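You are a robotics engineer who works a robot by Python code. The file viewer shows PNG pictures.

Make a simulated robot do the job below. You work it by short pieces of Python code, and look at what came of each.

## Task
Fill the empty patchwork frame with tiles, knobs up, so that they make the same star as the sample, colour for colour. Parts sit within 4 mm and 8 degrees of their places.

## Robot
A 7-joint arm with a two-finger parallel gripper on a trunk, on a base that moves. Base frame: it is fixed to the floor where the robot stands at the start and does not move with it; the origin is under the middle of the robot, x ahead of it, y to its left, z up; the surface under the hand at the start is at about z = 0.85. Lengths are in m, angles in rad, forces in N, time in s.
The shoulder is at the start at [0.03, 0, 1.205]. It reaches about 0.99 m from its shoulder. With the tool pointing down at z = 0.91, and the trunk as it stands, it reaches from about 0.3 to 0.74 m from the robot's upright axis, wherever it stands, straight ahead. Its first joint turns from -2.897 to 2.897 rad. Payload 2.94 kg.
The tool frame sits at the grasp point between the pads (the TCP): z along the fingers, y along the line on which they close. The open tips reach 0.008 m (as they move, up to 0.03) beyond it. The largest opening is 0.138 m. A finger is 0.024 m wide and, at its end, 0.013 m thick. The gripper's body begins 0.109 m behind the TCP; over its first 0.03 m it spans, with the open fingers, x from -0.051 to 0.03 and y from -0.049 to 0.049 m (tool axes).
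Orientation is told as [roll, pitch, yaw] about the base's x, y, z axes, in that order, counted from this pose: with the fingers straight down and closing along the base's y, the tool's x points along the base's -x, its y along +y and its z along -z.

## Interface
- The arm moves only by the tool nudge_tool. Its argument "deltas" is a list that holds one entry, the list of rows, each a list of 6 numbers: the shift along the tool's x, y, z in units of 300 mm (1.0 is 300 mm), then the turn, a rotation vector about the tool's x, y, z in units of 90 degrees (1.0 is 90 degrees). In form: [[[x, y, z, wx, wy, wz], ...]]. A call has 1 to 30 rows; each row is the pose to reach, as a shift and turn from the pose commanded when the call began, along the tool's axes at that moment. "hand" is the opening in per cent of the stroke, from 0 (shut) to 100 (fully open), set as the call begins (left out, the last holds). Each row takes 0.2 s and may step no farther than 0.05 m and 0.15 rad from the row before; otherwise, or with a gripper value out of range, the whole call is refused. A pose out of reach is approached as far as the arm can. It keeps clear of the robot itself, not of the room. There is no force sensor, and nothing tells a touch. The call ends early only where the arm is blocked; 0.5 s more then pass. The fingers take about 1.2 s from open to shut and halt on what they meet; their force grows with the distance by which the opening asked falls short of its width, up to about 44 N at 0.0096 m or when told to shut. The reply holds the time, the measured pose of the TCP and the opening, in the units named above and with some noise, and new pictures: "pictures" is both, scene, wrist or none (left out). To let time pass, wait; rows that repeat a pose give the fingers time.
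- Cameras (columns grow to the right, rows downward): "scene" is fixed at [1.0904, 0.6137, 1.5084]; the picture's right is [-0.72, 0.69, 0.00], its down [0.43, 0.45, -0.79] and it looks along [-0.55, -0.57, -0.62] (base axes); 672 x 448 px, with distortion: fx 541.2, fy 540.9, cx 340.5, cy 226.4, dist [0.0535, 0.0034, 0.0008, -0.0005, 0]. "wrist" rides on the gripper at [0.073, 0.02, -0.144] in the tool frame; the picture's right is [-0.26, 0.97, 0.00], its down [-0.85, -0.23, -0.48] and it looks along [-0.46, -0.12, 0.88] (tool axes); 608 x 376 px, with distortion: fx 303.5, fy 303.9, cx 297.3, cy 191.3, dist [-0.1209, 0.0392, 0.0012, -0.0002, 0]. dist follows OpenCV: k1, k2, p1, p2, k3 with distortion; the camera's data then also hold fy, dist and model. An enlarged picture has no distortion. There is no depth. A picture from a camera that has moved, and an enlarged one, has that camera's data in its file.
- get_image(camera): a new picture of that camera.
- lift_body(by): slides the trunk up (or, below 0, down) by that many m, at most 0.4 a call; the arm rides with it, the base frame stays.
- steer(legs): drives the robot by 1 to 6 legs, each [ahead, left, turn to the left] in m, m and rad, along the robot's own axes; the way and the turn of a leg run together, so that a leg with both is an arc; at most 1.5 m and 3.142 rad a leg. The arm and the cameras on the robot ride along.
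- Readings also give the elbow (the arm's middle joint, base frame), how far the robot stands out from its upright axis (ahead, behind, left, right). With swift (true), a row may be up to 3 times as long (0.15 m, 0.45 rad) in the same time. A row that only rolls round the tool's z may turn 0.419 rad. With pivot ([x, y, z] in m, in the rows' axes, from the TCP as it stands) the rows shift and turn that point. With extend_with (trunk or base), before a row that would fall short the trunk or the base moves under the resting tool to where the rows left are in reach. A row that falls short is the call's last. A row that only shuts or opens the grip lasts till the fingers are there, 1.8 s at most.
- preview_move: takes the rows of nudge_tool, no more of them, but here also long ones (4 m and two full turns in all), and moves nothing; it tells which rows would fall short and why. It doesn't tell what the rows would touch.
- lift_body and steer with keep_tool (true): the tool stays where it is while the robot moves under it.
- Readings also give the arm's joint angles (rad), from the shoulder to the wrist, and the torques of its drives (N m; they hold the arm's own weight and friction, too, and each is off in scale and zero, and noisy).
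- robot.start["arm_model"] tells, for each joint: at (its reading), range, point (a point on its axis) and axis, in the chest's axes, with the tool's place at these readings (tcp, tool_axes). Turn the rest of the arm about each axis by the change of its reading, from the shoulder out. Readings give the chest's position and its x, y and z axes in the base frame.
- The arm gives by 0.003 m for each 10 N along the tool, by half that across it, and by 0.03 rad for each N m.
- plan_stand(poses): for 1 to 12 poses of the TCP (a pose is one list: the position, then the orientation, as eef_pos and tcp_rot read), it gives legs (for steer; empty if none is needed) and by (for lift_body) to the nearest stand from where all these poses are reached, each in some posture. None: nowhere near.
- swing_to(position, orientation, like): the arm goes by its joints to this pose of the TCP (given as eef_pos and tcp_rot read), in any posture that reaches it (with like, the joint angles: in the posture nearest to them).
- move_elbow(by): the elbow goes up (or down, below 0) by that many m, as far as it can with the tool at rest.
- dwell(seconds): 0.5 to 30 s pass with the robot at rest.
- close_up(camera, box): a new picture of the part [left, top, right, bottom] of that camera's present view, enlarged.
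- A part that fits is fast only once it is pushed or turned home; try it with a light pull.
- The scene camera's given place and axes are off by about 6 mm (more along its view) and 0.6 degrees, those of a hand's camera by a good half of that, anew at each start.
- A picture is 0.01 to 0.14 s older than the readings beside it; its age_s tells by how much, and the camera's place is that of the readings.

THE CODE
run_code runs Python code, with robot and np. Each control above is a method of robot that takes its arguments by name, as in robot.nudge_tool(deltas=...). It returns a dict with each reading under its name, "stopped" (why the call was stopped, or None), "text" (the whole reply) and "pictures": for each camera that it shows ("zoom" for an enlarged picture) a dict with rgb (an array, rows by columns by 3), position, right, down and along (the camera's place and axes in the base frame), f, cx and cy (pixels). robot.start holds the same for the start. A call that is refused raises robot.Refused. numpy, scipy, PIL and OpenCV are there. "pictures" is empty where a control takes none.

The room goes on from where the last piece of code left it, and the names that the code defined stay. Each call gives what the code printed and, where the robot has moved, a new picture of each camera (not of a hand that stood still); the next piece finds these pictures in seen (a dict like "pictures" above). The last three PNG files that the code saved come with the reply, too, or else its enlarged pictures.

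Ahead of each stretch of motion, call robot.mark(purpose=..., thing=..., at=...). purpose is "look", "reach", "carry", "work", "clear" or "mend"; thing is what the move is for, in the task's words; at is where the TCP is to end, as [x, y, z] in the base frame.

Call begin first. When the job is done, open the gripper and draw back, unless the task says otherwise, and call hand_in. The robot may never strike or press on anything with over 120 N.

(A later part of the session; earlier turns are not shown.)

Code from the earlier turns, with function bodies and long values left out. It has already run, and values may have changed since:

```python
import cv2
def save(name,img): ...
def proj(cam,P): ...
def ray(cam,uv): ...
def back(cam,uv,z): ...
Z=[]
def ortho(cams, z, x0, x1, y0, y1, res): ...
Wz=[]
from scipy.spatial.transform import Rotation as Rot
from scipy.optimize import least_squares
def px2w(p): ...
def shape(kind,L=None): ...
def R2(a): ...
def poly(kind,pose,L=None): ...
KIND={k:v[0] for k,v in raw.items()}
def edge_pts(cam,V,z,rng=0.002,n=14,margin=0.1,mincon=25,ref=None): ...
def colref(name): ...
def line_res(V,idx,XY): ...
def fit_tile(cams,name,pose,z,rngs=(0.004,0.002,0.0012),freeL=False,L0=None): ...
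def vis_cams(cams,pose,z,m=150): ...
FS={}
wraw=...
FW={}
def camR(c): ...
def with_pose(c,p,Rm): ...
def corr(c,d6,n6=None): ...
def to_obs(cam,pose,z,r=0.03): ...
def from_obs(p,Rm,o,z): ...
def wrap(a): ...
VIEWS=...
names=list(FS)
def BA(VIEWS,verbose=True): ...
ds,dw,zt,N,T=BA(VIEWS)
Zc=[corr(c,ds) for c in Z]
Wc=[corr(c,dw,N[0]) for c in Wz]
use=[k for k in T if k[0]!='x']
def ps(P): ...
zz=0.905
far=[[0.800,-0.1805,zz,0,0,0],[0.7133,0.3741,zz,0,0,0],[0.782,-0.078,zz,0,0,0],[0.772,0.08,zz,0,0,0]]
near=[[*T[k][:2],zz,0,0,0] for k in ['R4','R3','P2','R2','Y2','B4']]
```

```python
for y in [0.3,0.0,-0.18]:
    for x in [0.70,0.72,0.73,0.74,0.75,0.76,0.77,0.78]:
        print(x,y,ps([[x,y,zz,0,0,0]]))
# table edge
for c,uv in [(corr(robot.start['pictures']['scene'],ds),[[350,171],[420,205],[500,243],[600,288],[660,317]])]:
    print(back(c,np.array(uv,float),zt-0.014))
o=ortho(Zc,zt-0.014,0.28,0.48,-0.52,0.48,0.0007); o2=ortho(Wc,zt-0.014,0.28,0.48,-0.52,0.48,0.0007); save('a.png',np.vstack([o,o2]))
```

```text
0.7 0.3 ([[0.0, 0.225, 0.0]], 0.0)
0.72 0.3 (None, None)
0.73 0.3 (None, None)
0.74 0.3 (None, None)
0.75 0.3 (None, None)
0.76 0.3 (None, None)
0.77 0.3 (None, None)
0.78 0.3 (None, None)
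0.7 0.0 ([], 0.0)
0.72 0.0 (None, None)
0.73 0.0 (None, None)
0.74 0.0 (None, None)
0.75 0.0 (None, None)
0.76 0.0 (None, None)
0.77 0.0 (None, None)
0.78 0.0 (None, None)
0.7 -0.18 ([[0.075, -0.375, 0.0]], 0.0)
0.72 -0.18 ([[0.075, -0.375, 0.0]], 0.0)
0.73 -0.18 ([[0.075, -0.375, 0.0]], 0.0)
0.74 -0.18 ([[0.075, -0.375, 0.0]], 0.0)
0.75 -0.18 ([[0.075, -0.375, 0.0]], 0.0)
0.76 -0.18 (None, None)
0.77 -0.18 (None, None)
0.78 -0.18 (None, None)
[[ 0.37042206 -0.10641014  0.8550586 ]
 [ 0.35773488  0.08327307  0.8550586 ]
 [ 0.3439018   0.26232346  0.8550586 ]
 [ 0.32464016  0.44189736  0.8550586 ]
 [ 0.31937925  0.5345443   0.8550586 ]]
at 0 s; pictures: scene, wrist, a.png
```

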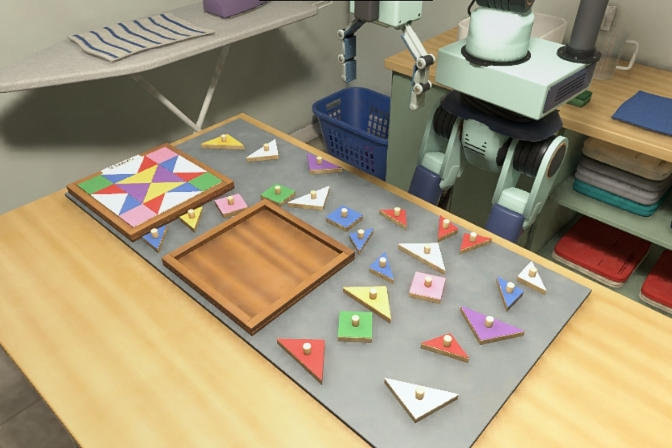

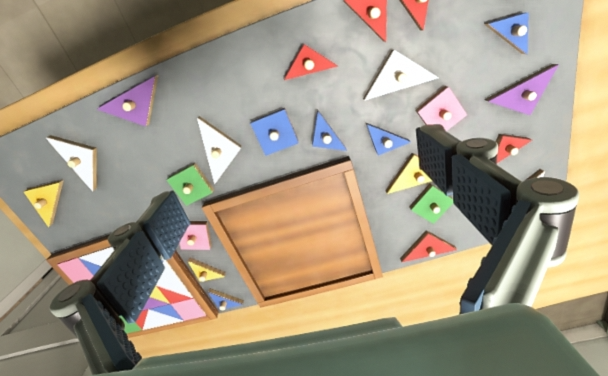

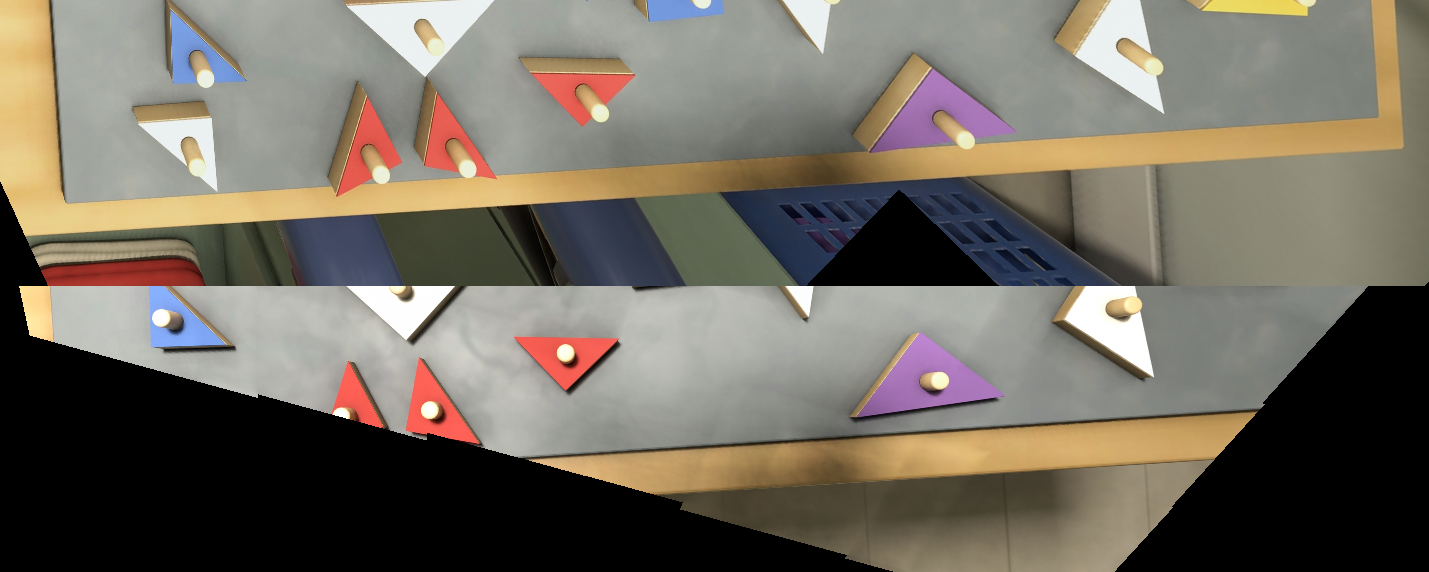

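```python
S0=robot.start['pictures']['scene']
def zoom_at(camname,cam,P,half=56):
    uv=proj(cam,np.array(P,float)); W,H=(672,448) if camname=='scene' else (608,376)
    hw=half; hh=int(round(half*H/W))
    l=int(np.clip(round(uv[0]-hw),0,W-2*hw)); t=int(np.clip(round(uv[1]-hh),0,H-2*hh))
    return robot.close_up(camera=camname,box=[l,t,l+2*hw,t+2*hh])['pictures']['zoom']
Sc=corr(S0,ds)
def draw(cam,polys,scale=2):
    im=cv2.resize(cam['rgb'],None,fx=scale,fy=scale,interpolation=cv2.INTER_CUBIC).copy()
    for P,col in polys:
        uv=(proj(cam,np.array(P))+0.5)*scale-0.5
        cv2.polylines(im,[np.round(uv*16).astype(np.int32)],True,col,1,cv2.LINE_AA,4)
    return im
def P3(V,z): return np.c_[V,np.full(len(V),z)]
def circ(c,r,z): a=np.linspace(0,2*np.pi,40); return np.c_[c[0]+r*np.cos(a),c[1]+r*np.sin(a),np.full(40,z)]
sc=(1.5084-zt)/(1.5084-0.86)
DIM={'Q':0.0524*sc,'S':0.0518*sc,'B':0.0738*sc}; print(DIM)
g=corr(zoom_at('scene',Sc,np.r_[T['G1'][:2],zt],32),ds)
V=poly('Q',T['G1'])
save('a.png',draw(g,[(P3(V,zt),(255,0,0)),(P3(V,zt-0.012),(255,0,255)),(circ(T['G1'],0.006,zt),(255,0,0)),(circ(T['G1'],0.006,zt+0.015),(0,0,255))]))
print(g['f'])
g2=corr(zoom_at('scene',Sc,np.r_[T['R1'][:2],zt],40),ds)
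V=poly('S',T['R1'])
save('b.png',draw(g2,[(P3(V,zt),(0,255,0)),(P3(V,zt-0.012),(255,0,255)),(circ(T['R1'],0.006,zt),(0,255,0)),(circ(T['R1'],0.006,zt+0.015),(0,0,255))]))
save('c.png',cv2.resize(g2['rgb'],None,fx=2,fy=2,interpolation=cv2.INTER_CUBIC))
```

```text
{'Q': np.float64(0.051667935352916916), 'S': np.float64(0.05107631777254), 'B': np.float64(0.07276896238636009)}
5695.0
at 0 s; pictures: a.png, b.png, c.png
```

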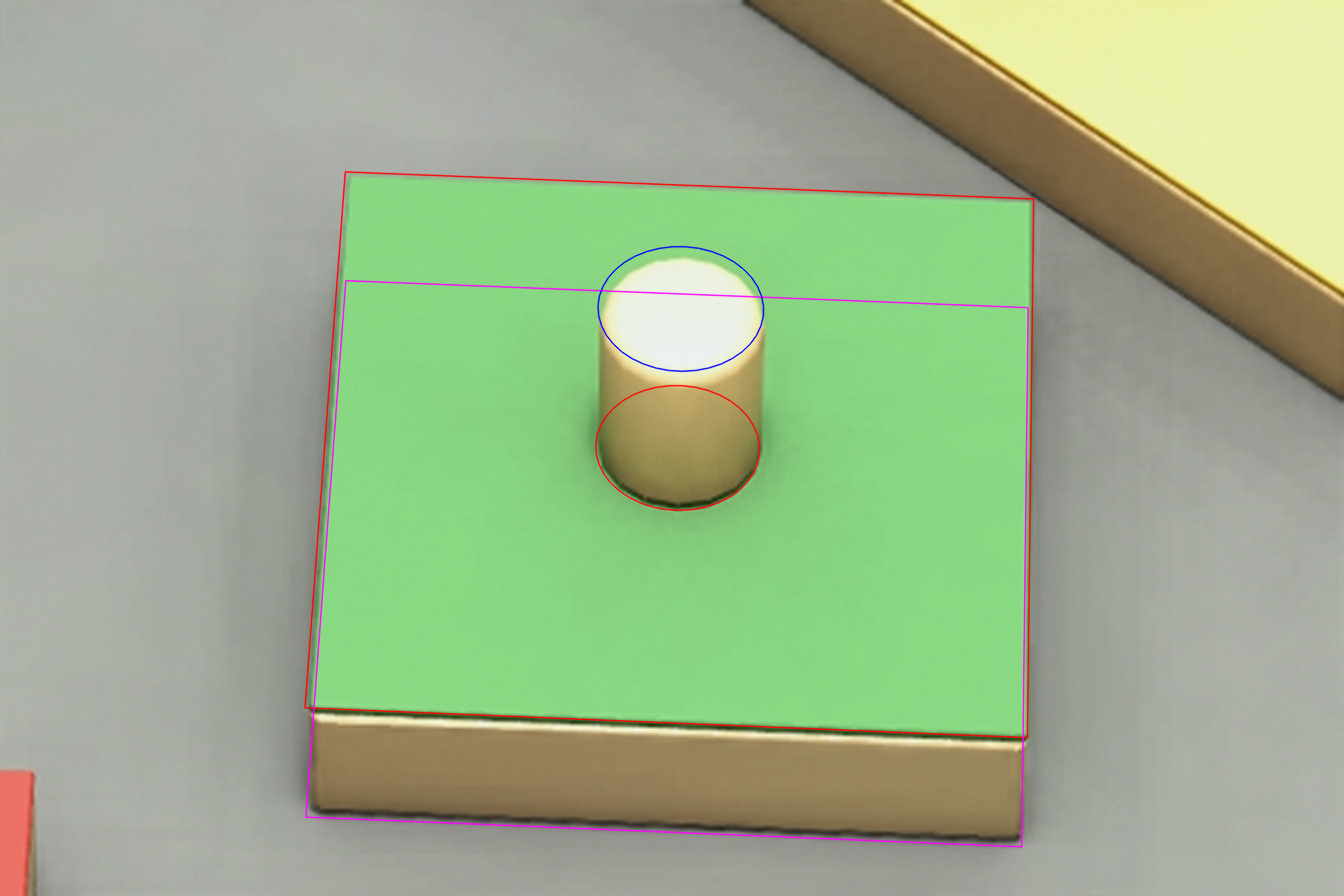

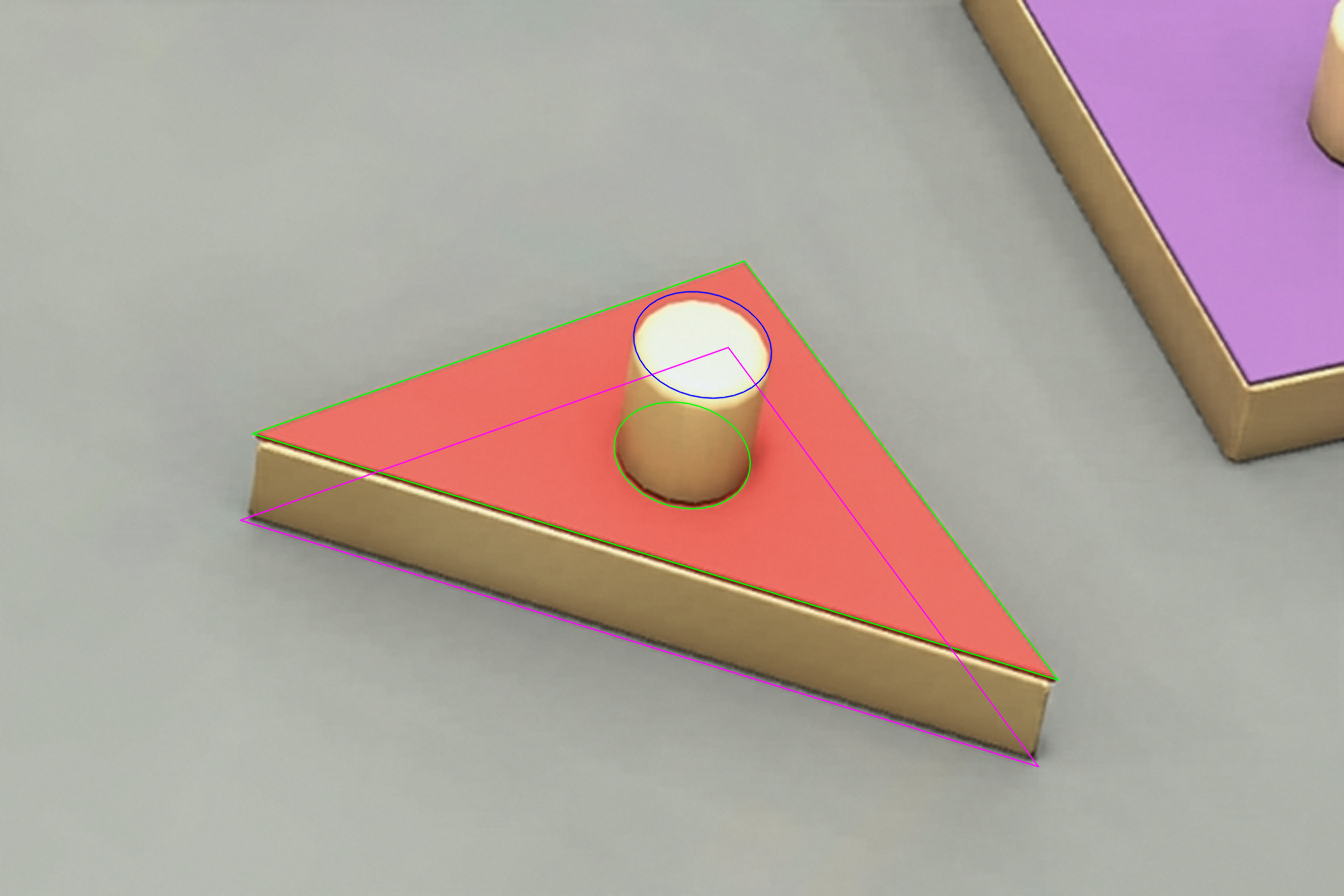

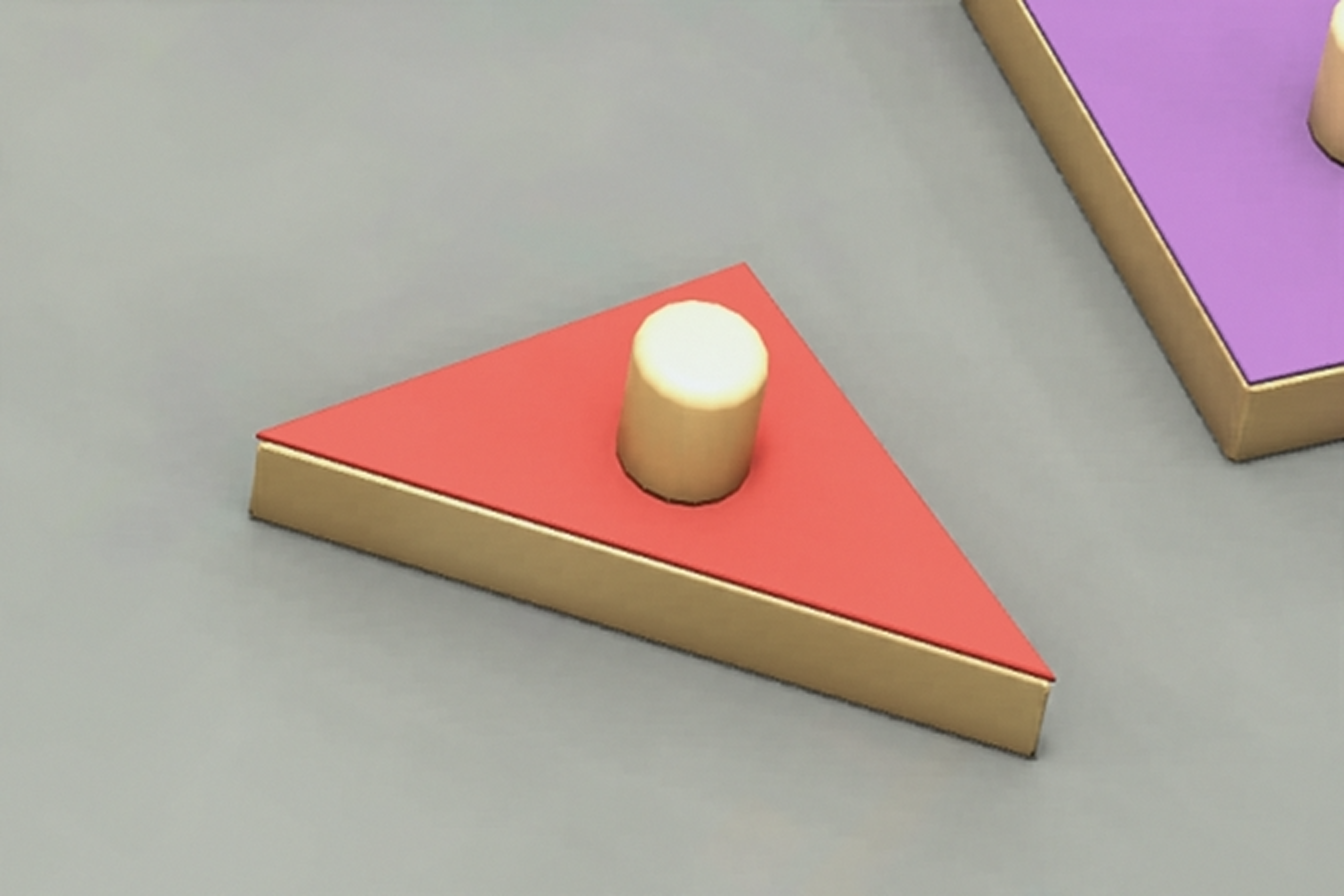

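```python
FR=np.array([0.6998,-0.0030,0.0642]); H=0.1047; zr=zt+0.0065
def f2w(uv,FR_=None):
    F=FR if FR_ is None else FR_
    return np.asarray(uv,float)@R2(F[2]).T+F[:2]
def w2f(xy,FR_=None):
    F=FR if FR_ is None else FR_
    return (np.asarray(xy,float)-F[:2])@R2(F[2])
ZF=[]
for u in [-0.1,-0.033,0.033,0.1]:
    for v in [-0.1,-0.033,0.033,0.1]:
        if abs(u)<0.05 and abs(v)<0.05: continue
        ZF.append(zoom_at('scene',Sc,np.r_[f2w([u,v]),zr],48))
W0=corr(robot.start['pictures']['wrist'],dw,N[0])
WF=[]
for u in [-0.1,-0.033,0.033,0.1]:
    for v in [-0.1,-0.033,0.033,0.1]:
        if abs(u)<0.05 and abs(v)<0.05: continue
        WF.append(zoom_at('wrist',W0,np.r_[f2w([u,v]),zr],45))
def sample(cams,P):
    acc=np.zeros(P.shape[:-1]+(3,)); Wt=np.zeros(P.shape[:-1])
    for c in cams:
        uv=proj(c,P).astype(np.float32); h,w=c['rgb'].shape[:2]
        wt=np.clip(np.minimum(np.minimum(uv[...,0],w-1-uv[...,0]),np.minimum(uv[...,1],h-1-uv[...,1])),0,30)*(((P-c['position'])@c['along'])>0.02)
        if wt.max()==0: continue
        acc+=cv2.remap(c['rgb'],uv[...,0],uv[...,1],cv2.INTER_CUBIC)*wt[...,None]; Wt+=wt
    return acc/np.maximum(Wt,1e-6)[...,None],Wt
def strips(cams,z):
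    out=[]
    for k in range(4):
        t=np.linspace(-0.11,0.11,330); s=np.arange(0.085,0.125,0.0001)
        UV=np.stack(np.meshgrid(s,t,indexing='ij'),-1)@R2(k*np.pi/2).T
        XY=f2w(UV); im,_=sample(cams,np.concatenate([XY,np.full(XY.shape[:2]+(1,),z)],-1))
        im=im.astype(np.uint8)
        for j in range(0,400,50): im[j,:8]=(255,0,0) if j==200 else (0,0,255)
        out.append(im)
    return out
ZFc=[corr(c,ds) for c in ZF]; WFc=[corr(c,dw,N[0]) for c in WF]
a=strips(ZFc,zr); b=strips(WFc,zr)
save('a.png',np.vstack([np.hstack(a),np.hstack(b)]))
```

```text
at 0 s; pictures: a.png
```

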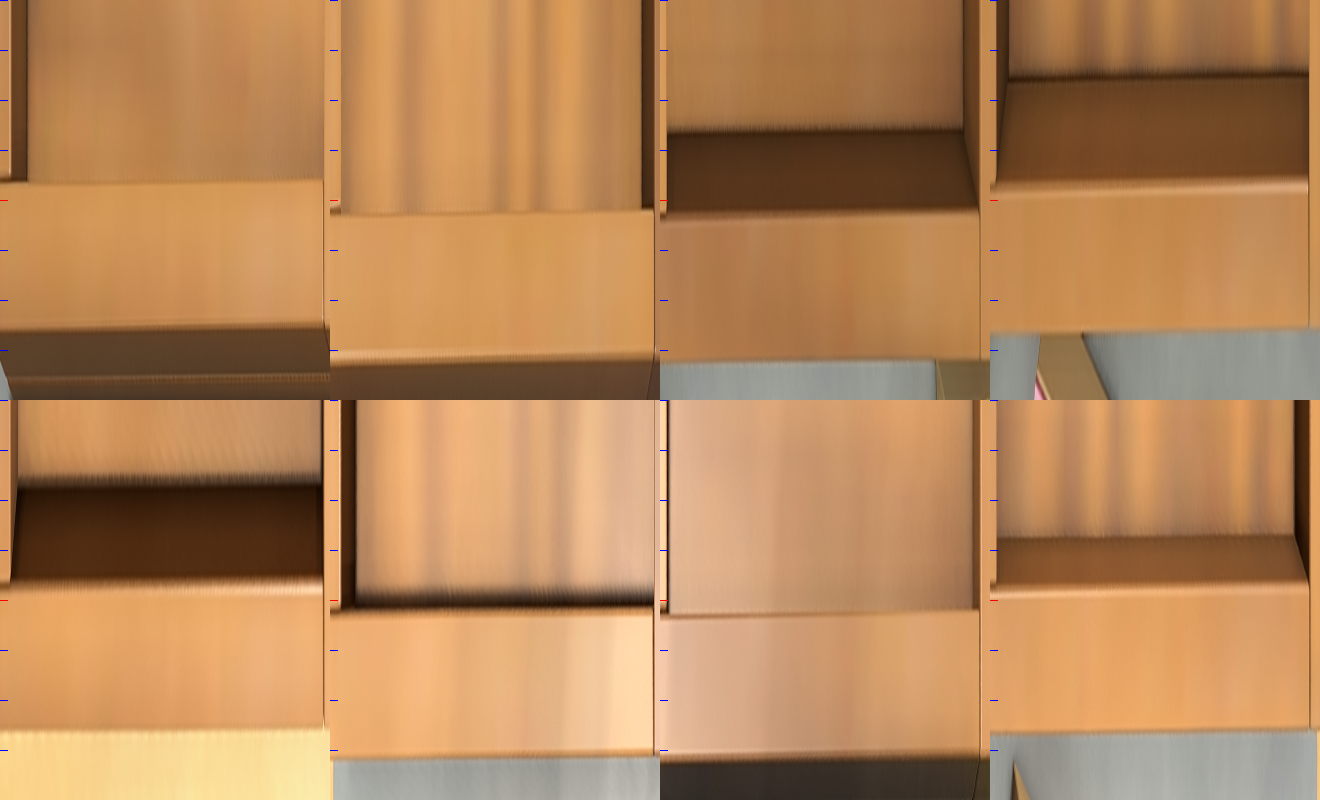

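```python
FR=np.r_[f2w([-0.0015,0.00135]),0.0656]; H=0.1046; print(FR)
DIM={'Q':0.0515,'S':0.0510,'B':0.0727}
def slots():
    g=0.0004; Q,S,B=DIM['Q'],DIM['S'],DIM['B']; h=B/np.sqrt(2); out={}
    q=H-g-Q/2
    for k,sd in enumerate(['far','left','near','right']):
        Rk=R2(k*np.pi/2); a=k*np.pi/2
        out[('K' if k%2==0 else 'G')+'_'+sd]=('Q',np.r_[Rk@[q,q],a],Rk@[-0.002,-0.002])
        out['W_'+sd]=('B',np.r_[Rk@[H-g-h/3,0],a+np.pi],None)
        v=H-g-Q-g; u0=H-0.0006-S
        out['B_'+sd]=('S',np.r_[Rk@[u0+S/3,v-S/3],a+0.75*np.pi],None)
        out['R_'+sd]=('S',np.r_[Rk@[u0+S/3,-(v-S/3)],a-0.75*np.pi],None)
        out[('P' if k%2==0 else 'Y')+'_'+sd]=('B',np.r_[Rk@[H-g-Q-0.0003-h/3,0],a+np.pi],None)
    return out
SL=slots()
def slot_w(s,SL_=None):
    p=(SL if SL_ is None else SL_)[s][1]; return np.r_[f2w(p[:2]),p[2]+FR[2]]
COL={'K':(240,150,190),'G':(70,160,80),'W':(240,240,240),'B':(70,110,200),'R':(210,50,50),'P':(140,80,170),'Y':(240,200,60)}
im=ortho(Zc,zr,0.55,0.86,-0.46,0.15,0.0005)
for s in SL:
    V=poly(SL[s][0],slot_w(s)); px=np.c_[(0.15-V[:,1])/0.0005,(0.86-V[:,0])/0.0005]
    cv2.fillPoly(im,[np.round(px*16).astype(np.int32)],COL[s[0]],cv2.LINE_AA,4)
save('a.png',im)
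R0=np.diag([-1.,1,-1])
def Rtool(psi,lam): return Rot.from_euler('ZY',[psi,-lam]).as_matrix()@R0
SH=np.array([0.07,0.0,1.205])
def wdist(xy,psi,lam,z=0.875):
    d=np.array([np.sin(lam)*np.cos(psi),np.sin(lam)*np.sin(psi),-np.cos(lam)])
    w=np.r_[xy,z]-0.302*d; return np.linalg.norm(w-SH),np.arctan2(w[1]-SH[1],w[0]-SH[0])
for k in use: print(k,round(wdist(T[k][:2],0,0)[0],3),end='; ')
print()
for s in SL: print(s,round(wdist(slot_w(s)[:2],0,0)[0],3),end='; ')
print()
for c in 'KGWBRPY':
    for k in use:
        if k[0]!=c: continue
        print(k,[(s,round(float(wrap(slot_w(s)[2]-T[k][2]) if c not in 'KG' else wrap(4*(slot_w(s)[2]-T[k][2]))/4),2)) for s in SL if s[0]==c])
```

```text
[ 0.69821648 -0.00174902  0.0656    ]
W1 0.745; G1 0.656; Y1 0.591; R1 0.647; P1 0.596; K1 0.531; B1 0.515; B2 0.468; W2 0.446; G2 0.5; K2 0.596; B3 0.753; W3 0.45; B4 0.519; R2 0.395; R3 0.367; R4 0.371; P2 0.379; W4 0.487; Y2 0.587; 
K_far 0.707; W_far 0.716; B_far 0.697; R_far 0.702; P_far 0.664; G_left 0.55; W_left 0.629; B_left 0.593; R_left 0.663; Y_left 0.627; K_near 0.562; W_near 0.542; B_near 0.563; R_near 0.558; P_near 0.594; G_right 0.716; W_right 0.641; B_right 0.672; R_right 0.603; Y_right 0.632; 
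K1 [('K_far', -0.43), ('K_near', -0.43)]
K2 [('K_far', 0.34), ('K_near', 0.34)]
G1 [('G_left', -0.69), ('G_right', -0.69)]
G2 [('G_left', -0.14), ('G_right', -0.14)]
W1 [('W_far', 2.66), ('W_left', -2.06), ('W_near', -0.49), ('W_right', 1.08)]
W2 [('W_far', 1.79), ('W_left', -2.93), ('W_near', -1.36), ('W_right', 0.21)]
W3 [('W_far', 0.02), ('W_left', 1.59), ('W_near', -3.12), ('W_right', -1.55)]
W4 [('W_far', 1.42), ('W_left', 3.0), ('W_near', -1.72), ('W_right', -0.15)]
B1 [('B_far', 3.04), ('B_left', -1.67), ('B_near', -0.1), ('B_right', 1.47)]
B2 [('B_far', -2.68), ('B_left', -1.11), ('B_near', 0.46), ('B_right', 2.03)]
B3 [('B_far', -3.13), ('B_left', -1.56), ('B_near', 0.01), ('B_right', 1.59)]
B4 [('B_far', 0.04), ('B_left', 1.61), ('B_near', -3.11), ('B_right', -1.54)]
R1 [('R_far', 0.43), ('R_left', 2.0), ('R_near', -2.71), ('R_right', -1.14)]
R2 [('R_far', -0.43), ('R_left', 1.15), ('R_near', 2.72), ('R_right', -2.0)]
R3 [('R_far', 1.81), ('R_left', -2.9), ('R_near', -1.33), ('R_right', 0.24)]
R4 [('R_far', 0.87), ('R_left', 2.44), ('R_near', -2.27), ('R_right', -0.7)]
P1 [('P_far', 2.93), ('P_near', -0.21)]
P2 [('P_far', 3.07), ('P_near', -0.08)]
Y1 [('Y_left', 1.58), ('Y_right', -1.56)]
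Y2 [('Y_left', 0.9), ('Y_right', -2.24)]
at 0 s; pictures: a.png
```

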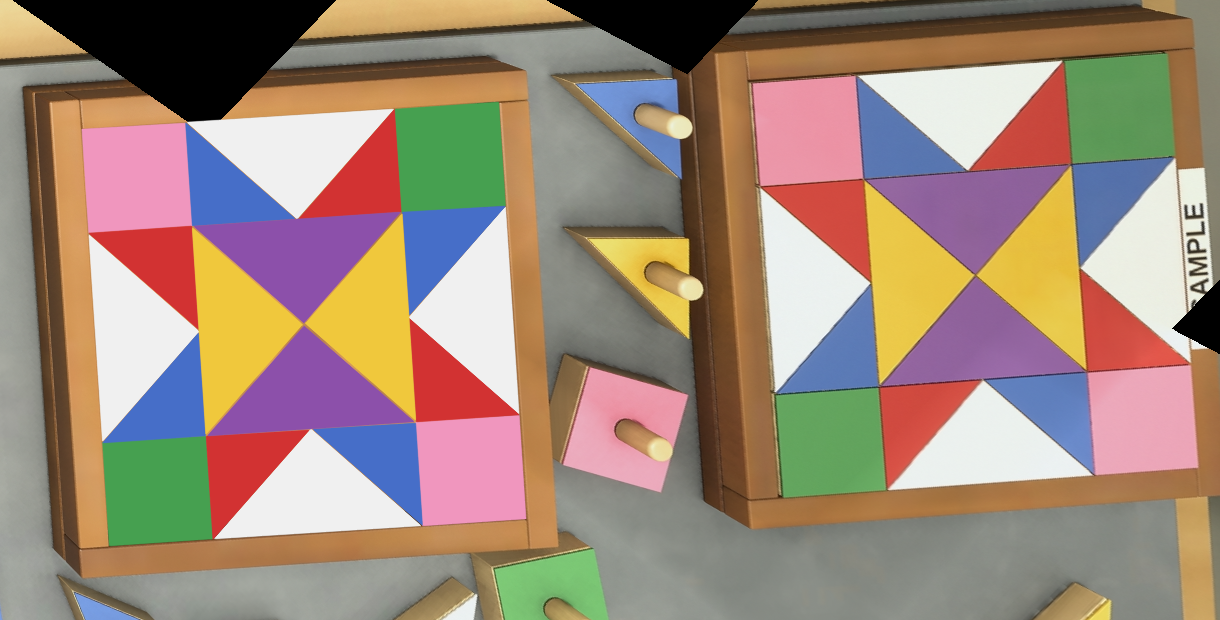

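```python
LOG=[]
robot.mark(purpose='reach',thing='tiles and far side of the patchwork frame',at=[0.5045,0.058,1.132])
r=robot.steer(legs=[[0.04,0,0]]); LOG.append(r); print(r['text'])
```

```text
t: 1.1
eef_pos: [0.505, 0.0595, 1.1316]
tcp_rot: [-0.002, 0.001, 0.0]
opening: 0.1381
joint angles: [-0.218, 0.237, -0.098, 1.85, 0.026, 1.054, 0.11]
joint torques: [0.71, -9.53, -0.79, -6.48, -0.09, 0.07, -0.09]
elbow: [0.1863, 0.0215, 1.548]
trunk travel left (down, up): [-0.425, 0.029]
robot x, y, heading: [0.0419, 0.001, 0.004]
stands out: [0.516, 0.283, 0.283, 0.283]
chest position: [0.0404, 0.0009, 1.2045]
chest axes: [[1.0, 0.0, -0.0004], [0.0, 1.0, 0.0], [0.0004, 0.0, 1.0]]
at 1 s; pictures: scene, wrist
```

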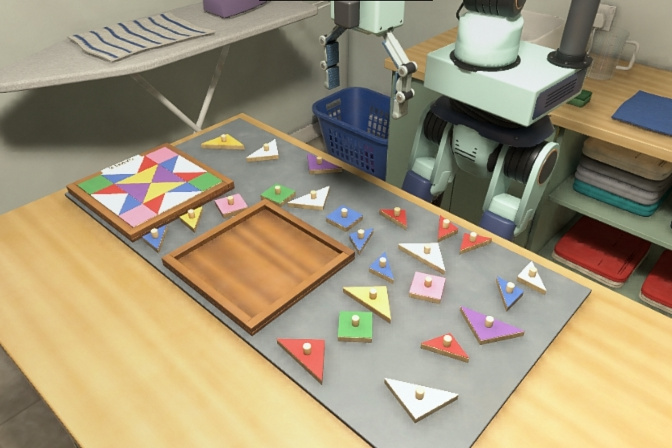

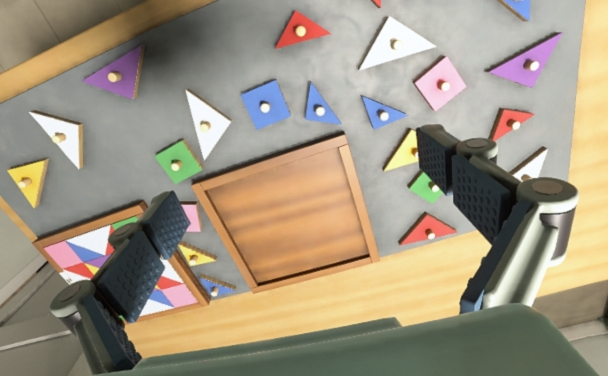

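```python
print({a:b for a,b in seen['wrist'].items() if a!='rgb'})
MOVED=set()
def wrist_now(): return robot.get_image(camera='wrist')['pictures']['wrist']
def add_view(skip=(),verbose=True,rngs=(0.005,0.002,0.0012)):
    w=wrist_now(); wc=corr(w,dw); obs={}
    for k in names:
        if k in MOVED or k in skip: continue
        P=np.r_[T[k][:2],zt]; d=(P-wc['position'])@wc['along']
        if d<0.05: continue
        dd=(P-wc['position'])@camR(wc)
        if abs(dd[0]/dd[2])>1.15 or abs(dd[1]/dd[2])>0.7: continue
        uv=proj(wc,P3(poly(KIND[k],T[k]),zt))
        if uv[:,0].min()<3 or uv[:,0].max()>605 or uv[:,1].min()<3 or uv[:,1].max()>373: continue
        half=int(max(45,np.ptp(uv[:,0])/2+14,(np.ptp(uv[:,1])/2+14)*608/376))
        cen=back(wc,(uv.min(0)+uv.max(0))/2,zt)
        z_=zoom_at('wrist',wc,cen,half); zc=corr(z_,dw)
        f=fit_tile([zc],k,T[k],zt,rngs=rngs,freeL=True)
        if f is None or f['cnt'].min()<6 or abs(f['L']/DIM[KIND[k]]-1)>0.04: continue
        obs[k]=to_obs(zc,f['pose'],zt)
        if verbose: print(k,np.round((f['pose']-T[k])*1000,1),round(f['L']*1000,2),f['cnt'],round(f['rms'],3))
    v=dict(type='w',cam={a:b for a,b in w.items() if a!='rgb'},obs=obs,reading=LOG[-1]); VIEWS.append(v); return v
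v=add_view()
ds,dw,zt,N,T=BA(VIEWS)
```

```text
{'position': array([0.4335, 0.0786, 1.2748]), 'right': array([0.262 , 0.9651, 0.001 ]), 'down': array([ 0.8495, -0.2311,  0.4744]), 'along': array([ 0.458 , -0.1234, -0.8803]), 'f': 303.5, 'cx': 297.3, 'cy': 191.3, 'fy': 303.9, 'dist': array([-0.1209,  0.0392,  0.0012, -0.0002,  0.    ]), 'model': 'radial', 'age_s': 0.018}
xR [ 2.1  0.6 -1.7] 72.07 [14 12 14] 0.024
R1 [ 1.9  1.  -1.3] 50.7 [14 11 14] 0.019
P1 [ 1.9  1.2 -1.3] 72.21 [14 14 14] 0.019
K1 [ 1.8  0.9 -1.7] 51.37 [14 14 14 14] 0.014
B1 [1.8 0.9 0.5] 50.65 [14 14 14] 0.02
B2 [ 1.8  0.8 -0.9] 50.61 [14 14 14] 0.023
xB [1.7 0.8 0.6] 51.21 [14 14 14 14] 0.038
W2 [ 1.5  0.7 -0.6] 72.73 [14 14 14] 0.03
G2 [1.7 0.8 0.8] 51.24 [14 14 14 14] 0.089
xY [ 1.6  0.8 -1.2] 50.77 [14 14 14] 0.027
B3 [ 1.7  0.7 -3.3] 50.68 [11 14 14] 0.019
W3 [1.7 1.  1. ] 72.58 [14 14 14] 0.013
R4 [1.7 0.9 1.6] 50.87 [14 14 14] 0.017
P2 [1.7 0.9 1.4] 72.49 [14 14 14] 0.067
W4 [ 1.4  0.8 -3.5] 72.75 [14 12 14] 0.043
Y2 [1.5 1.  2.6] 72.31 [14 14 14] 0.022
cost 17.890506509373118 202
ds [ 0.001   0.0033 -0.0018 -0.0036 -0.0038 -0.0009] [0.003  0.003  0.0063 0.0003 0.0025 0.002 ]
dw [-0.001   0.0003 -0.0007  0.0022  0.0025  0.0035] [0.0025 0.0023 0.0023 0.0011 0.0018 0.0028]
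z 0.8674342158762685 0.0037532660232942245
N [[ 0.0007  0.0002  0.0001  0.001  -0.     -0.0004]
 [-0.0007 -0.0002 -0.0001 -0.0004  0.0002  0.0002]]
tile sd [0.00302266 0.00475834 0.00367382]
at 1 s; pictures: 159_zoom.png, 160_zoom.png, 161_zoom.png
```

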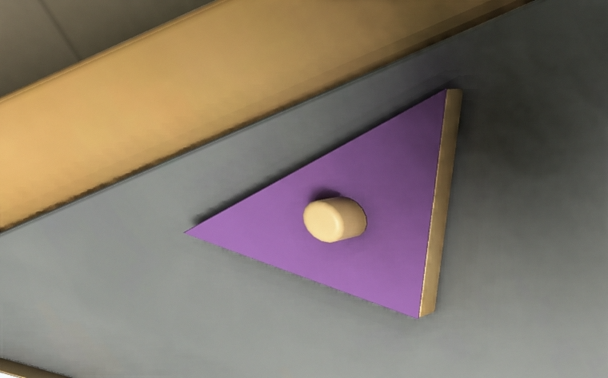

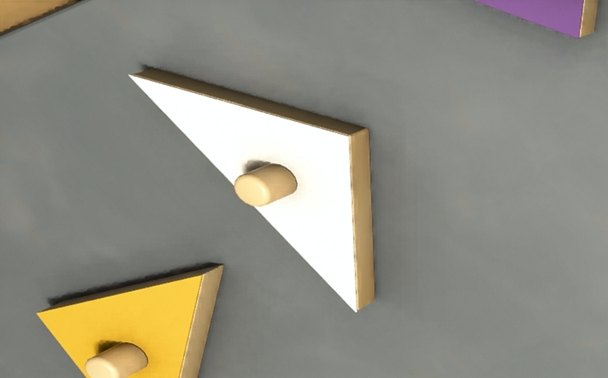

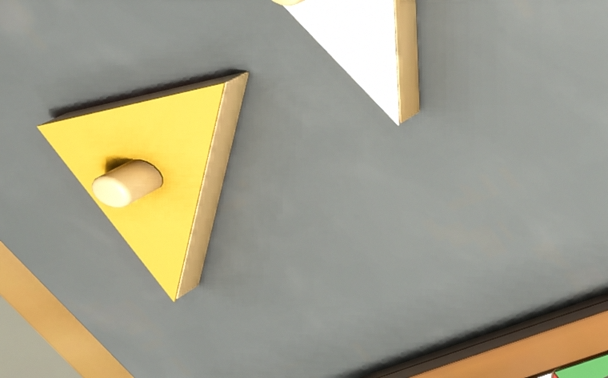

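```python
# anchor frame and sizes to the scene camera
Sref=Zc[0]; zt_ref=0.8690586; FRobs=to_obs(Sref,FR,zt_ref+0.0065); hgt_ref=Sref['position'][2]-zt_ref
DIM0=dict(DIM); H0=H
def refresh():
    global Sc,FR,zr,DIM,H,SL,SCALE
    Sc=corr(S0,ds); SCALE=(Sc['position'][2]-zt)/hgt_ref; zr=zt+0.0065*SCALE
    FR=from_obs(Sc['position'],camR(Sc),FRobs,zr); DIM={k:v*SCALE for k,v in DIM0.items()}; H=H0*SCALE; SL=slots()
refresh(); print(FR,SCALE,zt)
CMD=dict(p=np.array([0.5050,0.0590,1.1317]),psi=0.0,lam=0.0)
def dense(p0,p1,up=0.0,down=0.0,ztrav=None,n=400):
    """up: straight rise, down: straight final descent; rounded corners; returns points and horizontal progress"""
    p0=np.array(p0,float);p1=np.array(p1,float); ez=np.array([0,0,1.])
    a=p0+up*ez; b=p1+down*ez; D=np.linalg.norm((p1-p0)[:2]); e=np.r_[(p1-p0)[:2]/max(D,1e-9),0]
    if ztrav is None: ztrav=max(a[2],b[2])
    ca=np.r_[a[:2],max(ztrav,a[2])]; cb=np.r_[b[:2],max(ztrav,b[2])]
    if a[2]>ztrav+0.02: # coming from high up: one sweeping curve
        t=np.linspace(0,1,n)[:,None]; c=np.r_[b[:2],b[2]+0.5*(a[2]-b[2])]; mid=(1-t)**2*a+2*t*(1-t)*c+t*t*b
    else:
        rr=min(0.035,D/2); t=np.linspace(0,1,n//3)[:,None]
        a2=ca+e*rr; b2=cb-e*rr
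        mid=np.vstack([(1-t)**2*a+2*t*(1-t)*ca+t*t*a2, a2+(b2-a2)*t, (1-t)**2*b2+2*t*(1-t)*cb+t*t*b])
    t=np.linspace(0,1,60)[:,None]
    sm=np.r_[0,np.cumsum(np.linalg.norm(np.diff(mid,axis=0),axis=1))]; sm/=max(sm[-1],1e-9)
    return np.vstack([p0+(a-p0)*t,mid,b+(p1-b)*t]), np.r_[np.zeros(60),sm,np.ones(60)]
def timeit(P,psi,lam,v0=0.12,v1=0.04,acc=0.22):
    dp=np.linalg.norm(np.diff(P,axis=0),axis=1); da=np.hypot(np.diff(psi),np.diff(lam))
    d=np.maximum(dp/0.046,da/0.142); s=np.r_[0,np.cumsum(d)]; S=s[-1]
    v=np.minimum(1,np.minimum(np.sqrt(v0**2+2*acc*s),np.sqrt(v1**2+2*acc*0.7*(S-s))))
    t=np.r_[0,np.cumsum(d/((v[1:]+v[:-1])/2))]; n=max(1,int(np.ceil(t[-1]))); tt=np.linspace(0,t[-1],n+1)[1:]
    return [(np.array([np.interp(x,t,P[:,i]) for i in range(3)]),np.interp(x,t,psi),np.interp(x,t,lam)) for x in tt]
def plan(p1,psi1,lam1,up=0,down=0,ztrav=None,start=None,**kw):
    c=CMD if start is None else start
    P,g=dense(c['p'],p1,up,down,ztrav); g=0.5*g+0.5*g*g*(3-2*g)
    return timeit(P,c['psi']+(psi1-c['psi'])*g,c['lam']+(lam1-c['lam'])*g,**kw)
def rows_of(W):
    Rc=Rtool(CMD['psi'],CMD['lam'])
    return [[float(x) for x in np.r_[Rc.T@(p-CMD['p'])/0.3,Rot.from_matrix(Rc.T@Rtool(ps_,l)).as_rotvec()/(np.pi/2)]] for p,ps_,l in W]
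def preview(W):
    r=robot.preview_move(deltas=[rows_of(W)]); return r['text']
def run(W,hand=None,show=True):
    kw={} if hand is None else dict(hand=float(hand))
    r=robot.nudge_tool(deltas=[rows_of(W)],**kw); 
    CMD.update(p=np.array(W[-1][0]),psi=float(W[-1][1]),lam=float(W[-1][2])); r['cmd']=dict(CMD); LOG.append(r)
    Rm=Rot.from_euler('xyz',r['tcp_rot']).as_matrix()@R0; er=Rot.from_matrix(Rm@Rtool(CMD['psi'],CMD['lam']).T).as_rotvec()
    if show: print('t',r['t'],'rows',len(W),'stopped',r['stopped'],'err mm',np.round((np.array(r['eef_pos'])-CMD['p'])*1000,1),'mrad',np.round(er*1000,1),'open',r['opening'],'q',r['joint angles'],'trunk',r['trunk travel left (down, up)'])
    if r['stopped']: print(r['text']); raise RuntimeError('stopped')
    return r
tgt=np.r_[T['G1'][:2],zt+0.014+0.018+0.03]
W=plan(tgt,0.5,0.0,down=0.01,ztrav=0.95)
print(len(W)); print(preview(W))
robot.mark(purpose='reach',thing='green square tile',at=[float(x) for x in tgt])
r=run(W,hand=20); print(r['text'])
```

```text
[ 0.69996112 -0.00199738  0.06615781] 1.00497136658938 0.8674342158762685
13
every row is in reach
t 4.1 rows 13 stopped None err mm [-0.2  0.2  0.8] mrad [-2.7  0.8  0. ] open 0.0275 q [-0.332, 1.089, 0.045, 0.988, -0.051, 1.068, -0.126] trunk [-0.425, 0.029]
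t: 4.1
eef_pos: [0.6868, 0.2255, 0.9302]
tcp_rot: [-0.002, 0.002, 0.5]
opening: 0.0275
joint angles: [-0.332, 1.089, 0.045, 0.988, -0.051, 1.068, -0.126]
joint torques: [0.47, -17.63, -0.6, -6.17, -0.11, -0.08, -0.05]
elbow: [0.3873, 0.1115, 1.3415]
joints allow a turn about the tool's z of: [3.491, -3.142]
trunk travel left (down, up): [-0.425, 0.029]
robot x, y, heading: [0.0421, 0.001, 0.004]
stands out: [0.7, 0.283, 0.283, 0.283]
chest position: [0.0404, 0.0009, 1.2045]
chest axes: [[1.0, 0.0, -0.0001], [0.0, 1.0, 0.0], [0.0001, 0.0, 1.0]]
at 4 s; pictures: scene, wrist
```

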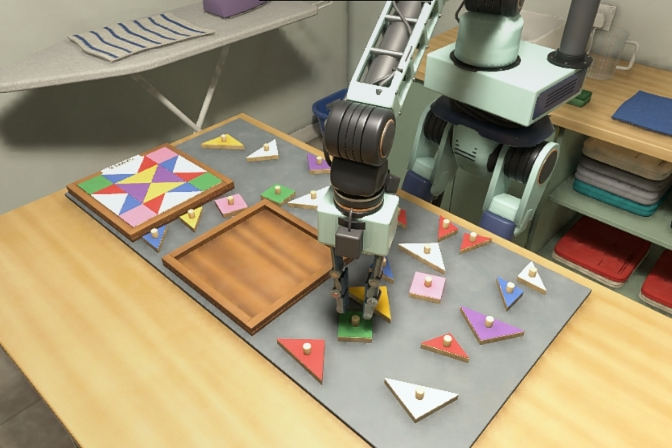

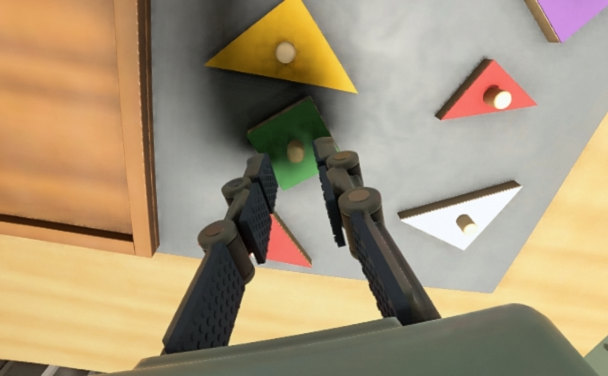

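```python
def colref(name):
    c=name[1] if name[0]=='x' else name[0]
    def f(p):
        r,g,b=np.array(p)+1.0
        if c=='R': return r>1.55*g and r>1.55*b and g<1.35*b
        if c=='B': return b>1.35*r and b>1.15*g and b>55
        if c=='G': return g>1.25*r and g>1.25*b
        if c=='Y': return r>1.4*b and g>1.35*b and g>0.68*r and (g>150 or g>2.2*b)
        if c=='P': return b>1.2*g and r>1.12*g
        if c=='K': return r>1.07*g and b>0.98*g and r>1.02*b and r>70
        if c=='W': return min(p)>95 and max(p)<1.2*min(p)
    return f
v=add_view(); ds,dw,zt,N,T=BA(VIEWS); refresh()
Rc=Rtool(CMD['psi'],CMD['lam']); tip=CMD['p']+0.03*Rc[:,2]
wz=zoom_at('wrist',corr(wrist_now(),dw),tip,70); sz=zoom_at('scene',Sc,tip,48)
def fingers(p,Rc,op,L=0.03):
    out=[]
    for sg in (1,-1):
        Q=np.array([[-.012,op/2,L],[.012,op/2,L],[.012,op/2+.013,L],[-.012,op/2+.013,L]])*[1,sg,1]
        out.append((p+Q@Rc.T,(255,0,0)))
    return out
V=poly('Q',T['G1'])
ov=fingers(CMD['p'],Rc,0.0275)+[(P3(V,zt),(255,0,255))]
save('a.png',draw(corr(wz,dw,N[-1]),ov)); save('b.png',draw(corr(sz,ds),ov))
```

```text
W1 [1.  0.1 0. ] 73.65 [14 14 14] 0.022
G1 [ 0.6 -1.7  1.6] 52.23 [ 9  9 14  6] 0.046
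R1 [-0.1 -0.3  0.3] 51.59 [14 14 14] 0.021
cost 19.269290353432638 217
ds [ 0.0011  0.0015  0.0038 -0.0036 -0.0028 -0.0002] [0.0024 0.0021 0.003  0.0003 0.0023 0.0018]
dw [ 0.0012  0.001  -0.0002  0.0023  0.002   0.0044] [0.0016 0.0019 0.0021 0.0011 0.0017 0.0026]
z 0.8711053379946683 0.0024356762018187027
N [[ 0.001   0.0002  0.0002  0.001  -0.0002 -0.0005]
 [-0.0007 -0.0003  0.0001 -0.0004 -0.      0.0001]
 [-0.0001  0.     -0.0002 -0.0003  0.0004  0.0001]]
tile sd [0.00285556 0.00263757 0.0034484 ]
at 4 s; pictures: a.png, b.png
```

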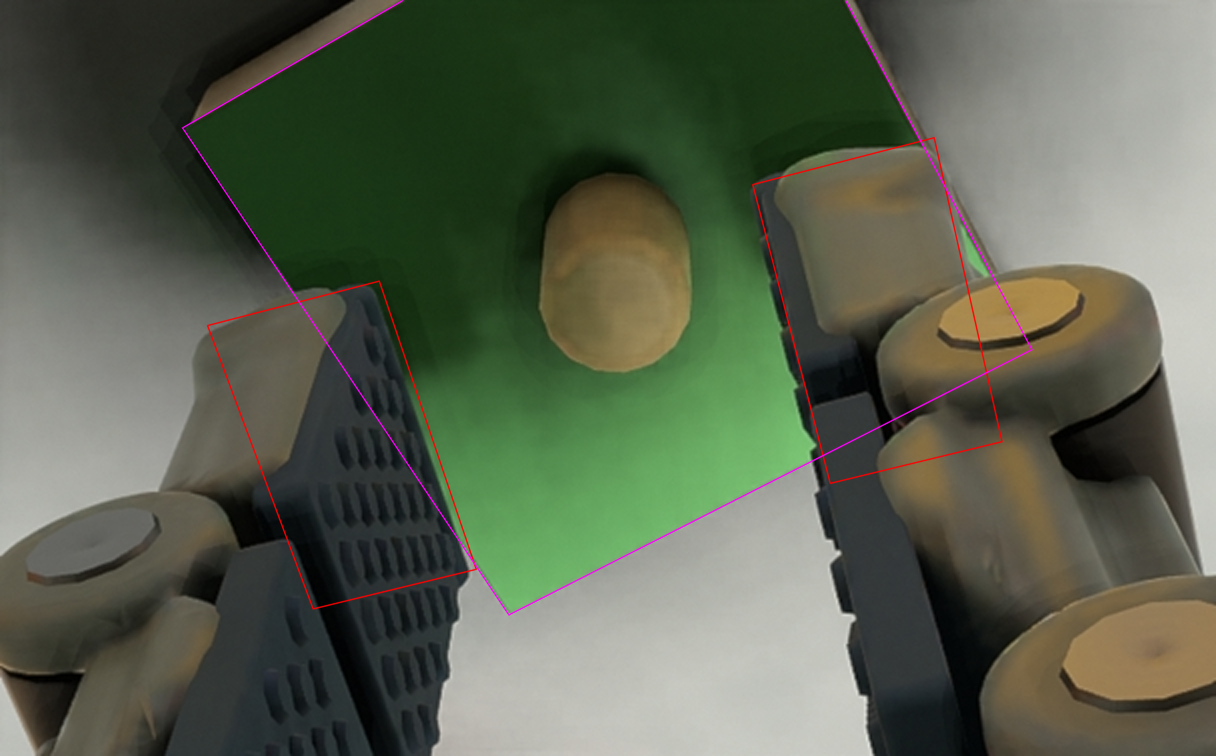

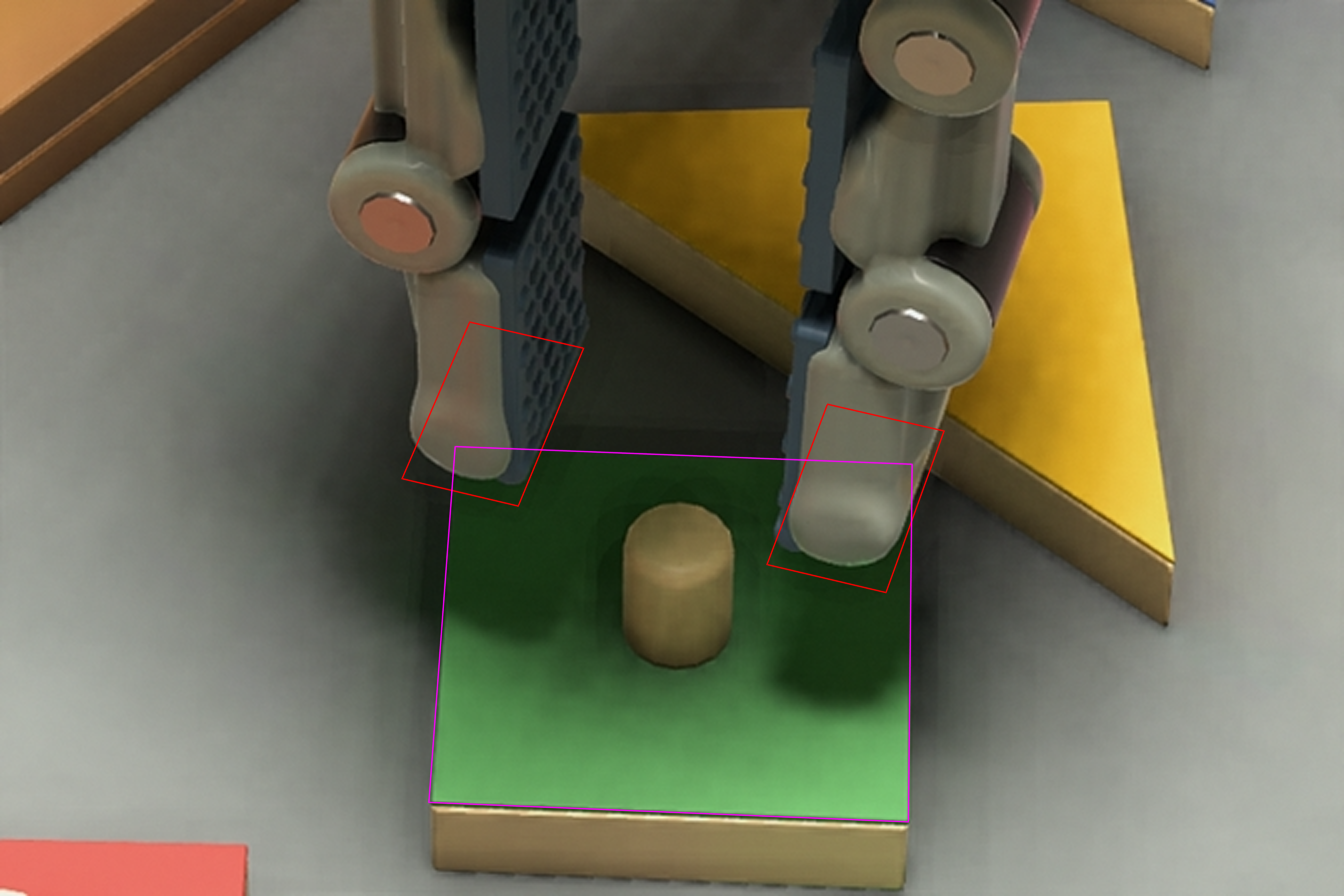

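```python
def tri(obs):
    A=np.zeros((3,3)); b=np.zeros(3)
    for c,uv in obs:
        d=ray(c,np.array([uv],float))[0]; d/=np.linalg.norm(d); M=np.eye(3)-np.outer(d,d); A+=M; b+=M@c['position']
    X=np.linalg.solve(A,b); return X,[np.round(proj(c,X)-uv,1) for c,uv in obs]
cw=corr(wz,dw,N[-1]); cs_=corr(sz,ds)
for a,b in [((376,285),(586,331)),((468,573),(519,485))]:
    X,e=tri([(cw,(np.array(a)+.5)/2-.5),(cs_,(np.array(b)+.5)/2-.5)]); print(np.round((X-CMD['p'])@Rc*1000,1),X[2]-zt,e)
print(T['G1'],CMD,zt,FR,DIM,H)
```

```text
[ 12.5 -13.6  27.8] 0.03051190905886003 [array([ 0.1, -0. ]), array([-0., -0.])]
[-11.1 -13.9  27.8] 0.030560894792146076 [array([ 0.2, -0.1]), array([-0.2, -0.1])]
[ 0.68626109  0.22550609 -0.81849965] {'p': array([0.68700577, 0.22532248, 0.92943422]), 'psi': 0.5, 'lam': 0.0} 0.8711053379946683 [6.98833068e-01 2.52674634e-04 6.49615933e-02] {'Q': np.float64(0.05128634319300522), 'S': np.float64(0.050788417530937206), 'B': np.float64(0.07239839126468893)} 0.10416604850462809
at 4 s; pictures: none, as the robot has not moved
```

```python
def line(p1,psi1=None,lam1=None,start=None,**kw):
    c=CMD if start is None else start; t=np.linspace(0,1,100)
    psi1=c['psi'] if psi1 is None else psi1; lam1=c['lam'] if lam1 is None else lam1
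    return timeit(c['p']+(np.array(p1)-c['p'])*t[:,None],c['psi']+(psi1-c['psi'])*t,c['lam']+(lam1-c['lam'])*t,**kw)
def here(): return [(CMD['p'].copy(),CMD['psi'],CMD['lam'])]
tgt=np.r_[T['G1'][:2]+[0.0004,0.0002],zt+0.0305]
robot.mark(purpose='reach',thing='green square tile',at=[float(x) for x in tgt])
run(line(tgt))
run(here(),hand=4)
Rc=Rtool(CMD['psi'],CMD['lam']); tip=CMD['p']+0.03*Rc[:,2]
wz=zoom_at('wrist',corr(wrist_now(),dw),tip,90); sz=zoom_at('scene',Sc,tip,48)
ov=fingers(CMD['p'],Rc,0.012,0.0285)+[(P3(poly('Q',T['G1']),zt),(255,0,255))]
save('a.png',draw(corr(wz,dw),ov)); save('b.png',draw(corr(sz,ds),ov))
```

```text
t 5.0 rows 3 stopped None err mm [-0.3 -0.9  0.7] mrad [-3.2  1.7  0. ] open 0.0275 q [-0.332, 1.133, 0.045, 0.988, -0.052, 1.025, -0.126] trunk [-0.425, 0.029]
t 5.8 rows 1 stopped None err mm [-0.2  0.1  0.1] mrad [-2.7  0.8  0. ] open 0.012 q [-0.332, 1.134, 0.045, 0.983, -0.052, 1.028, -0.126] trunk [-0.425, 0.029]
at 6 s; pictures: scene, wrist, a.png, b.png
```

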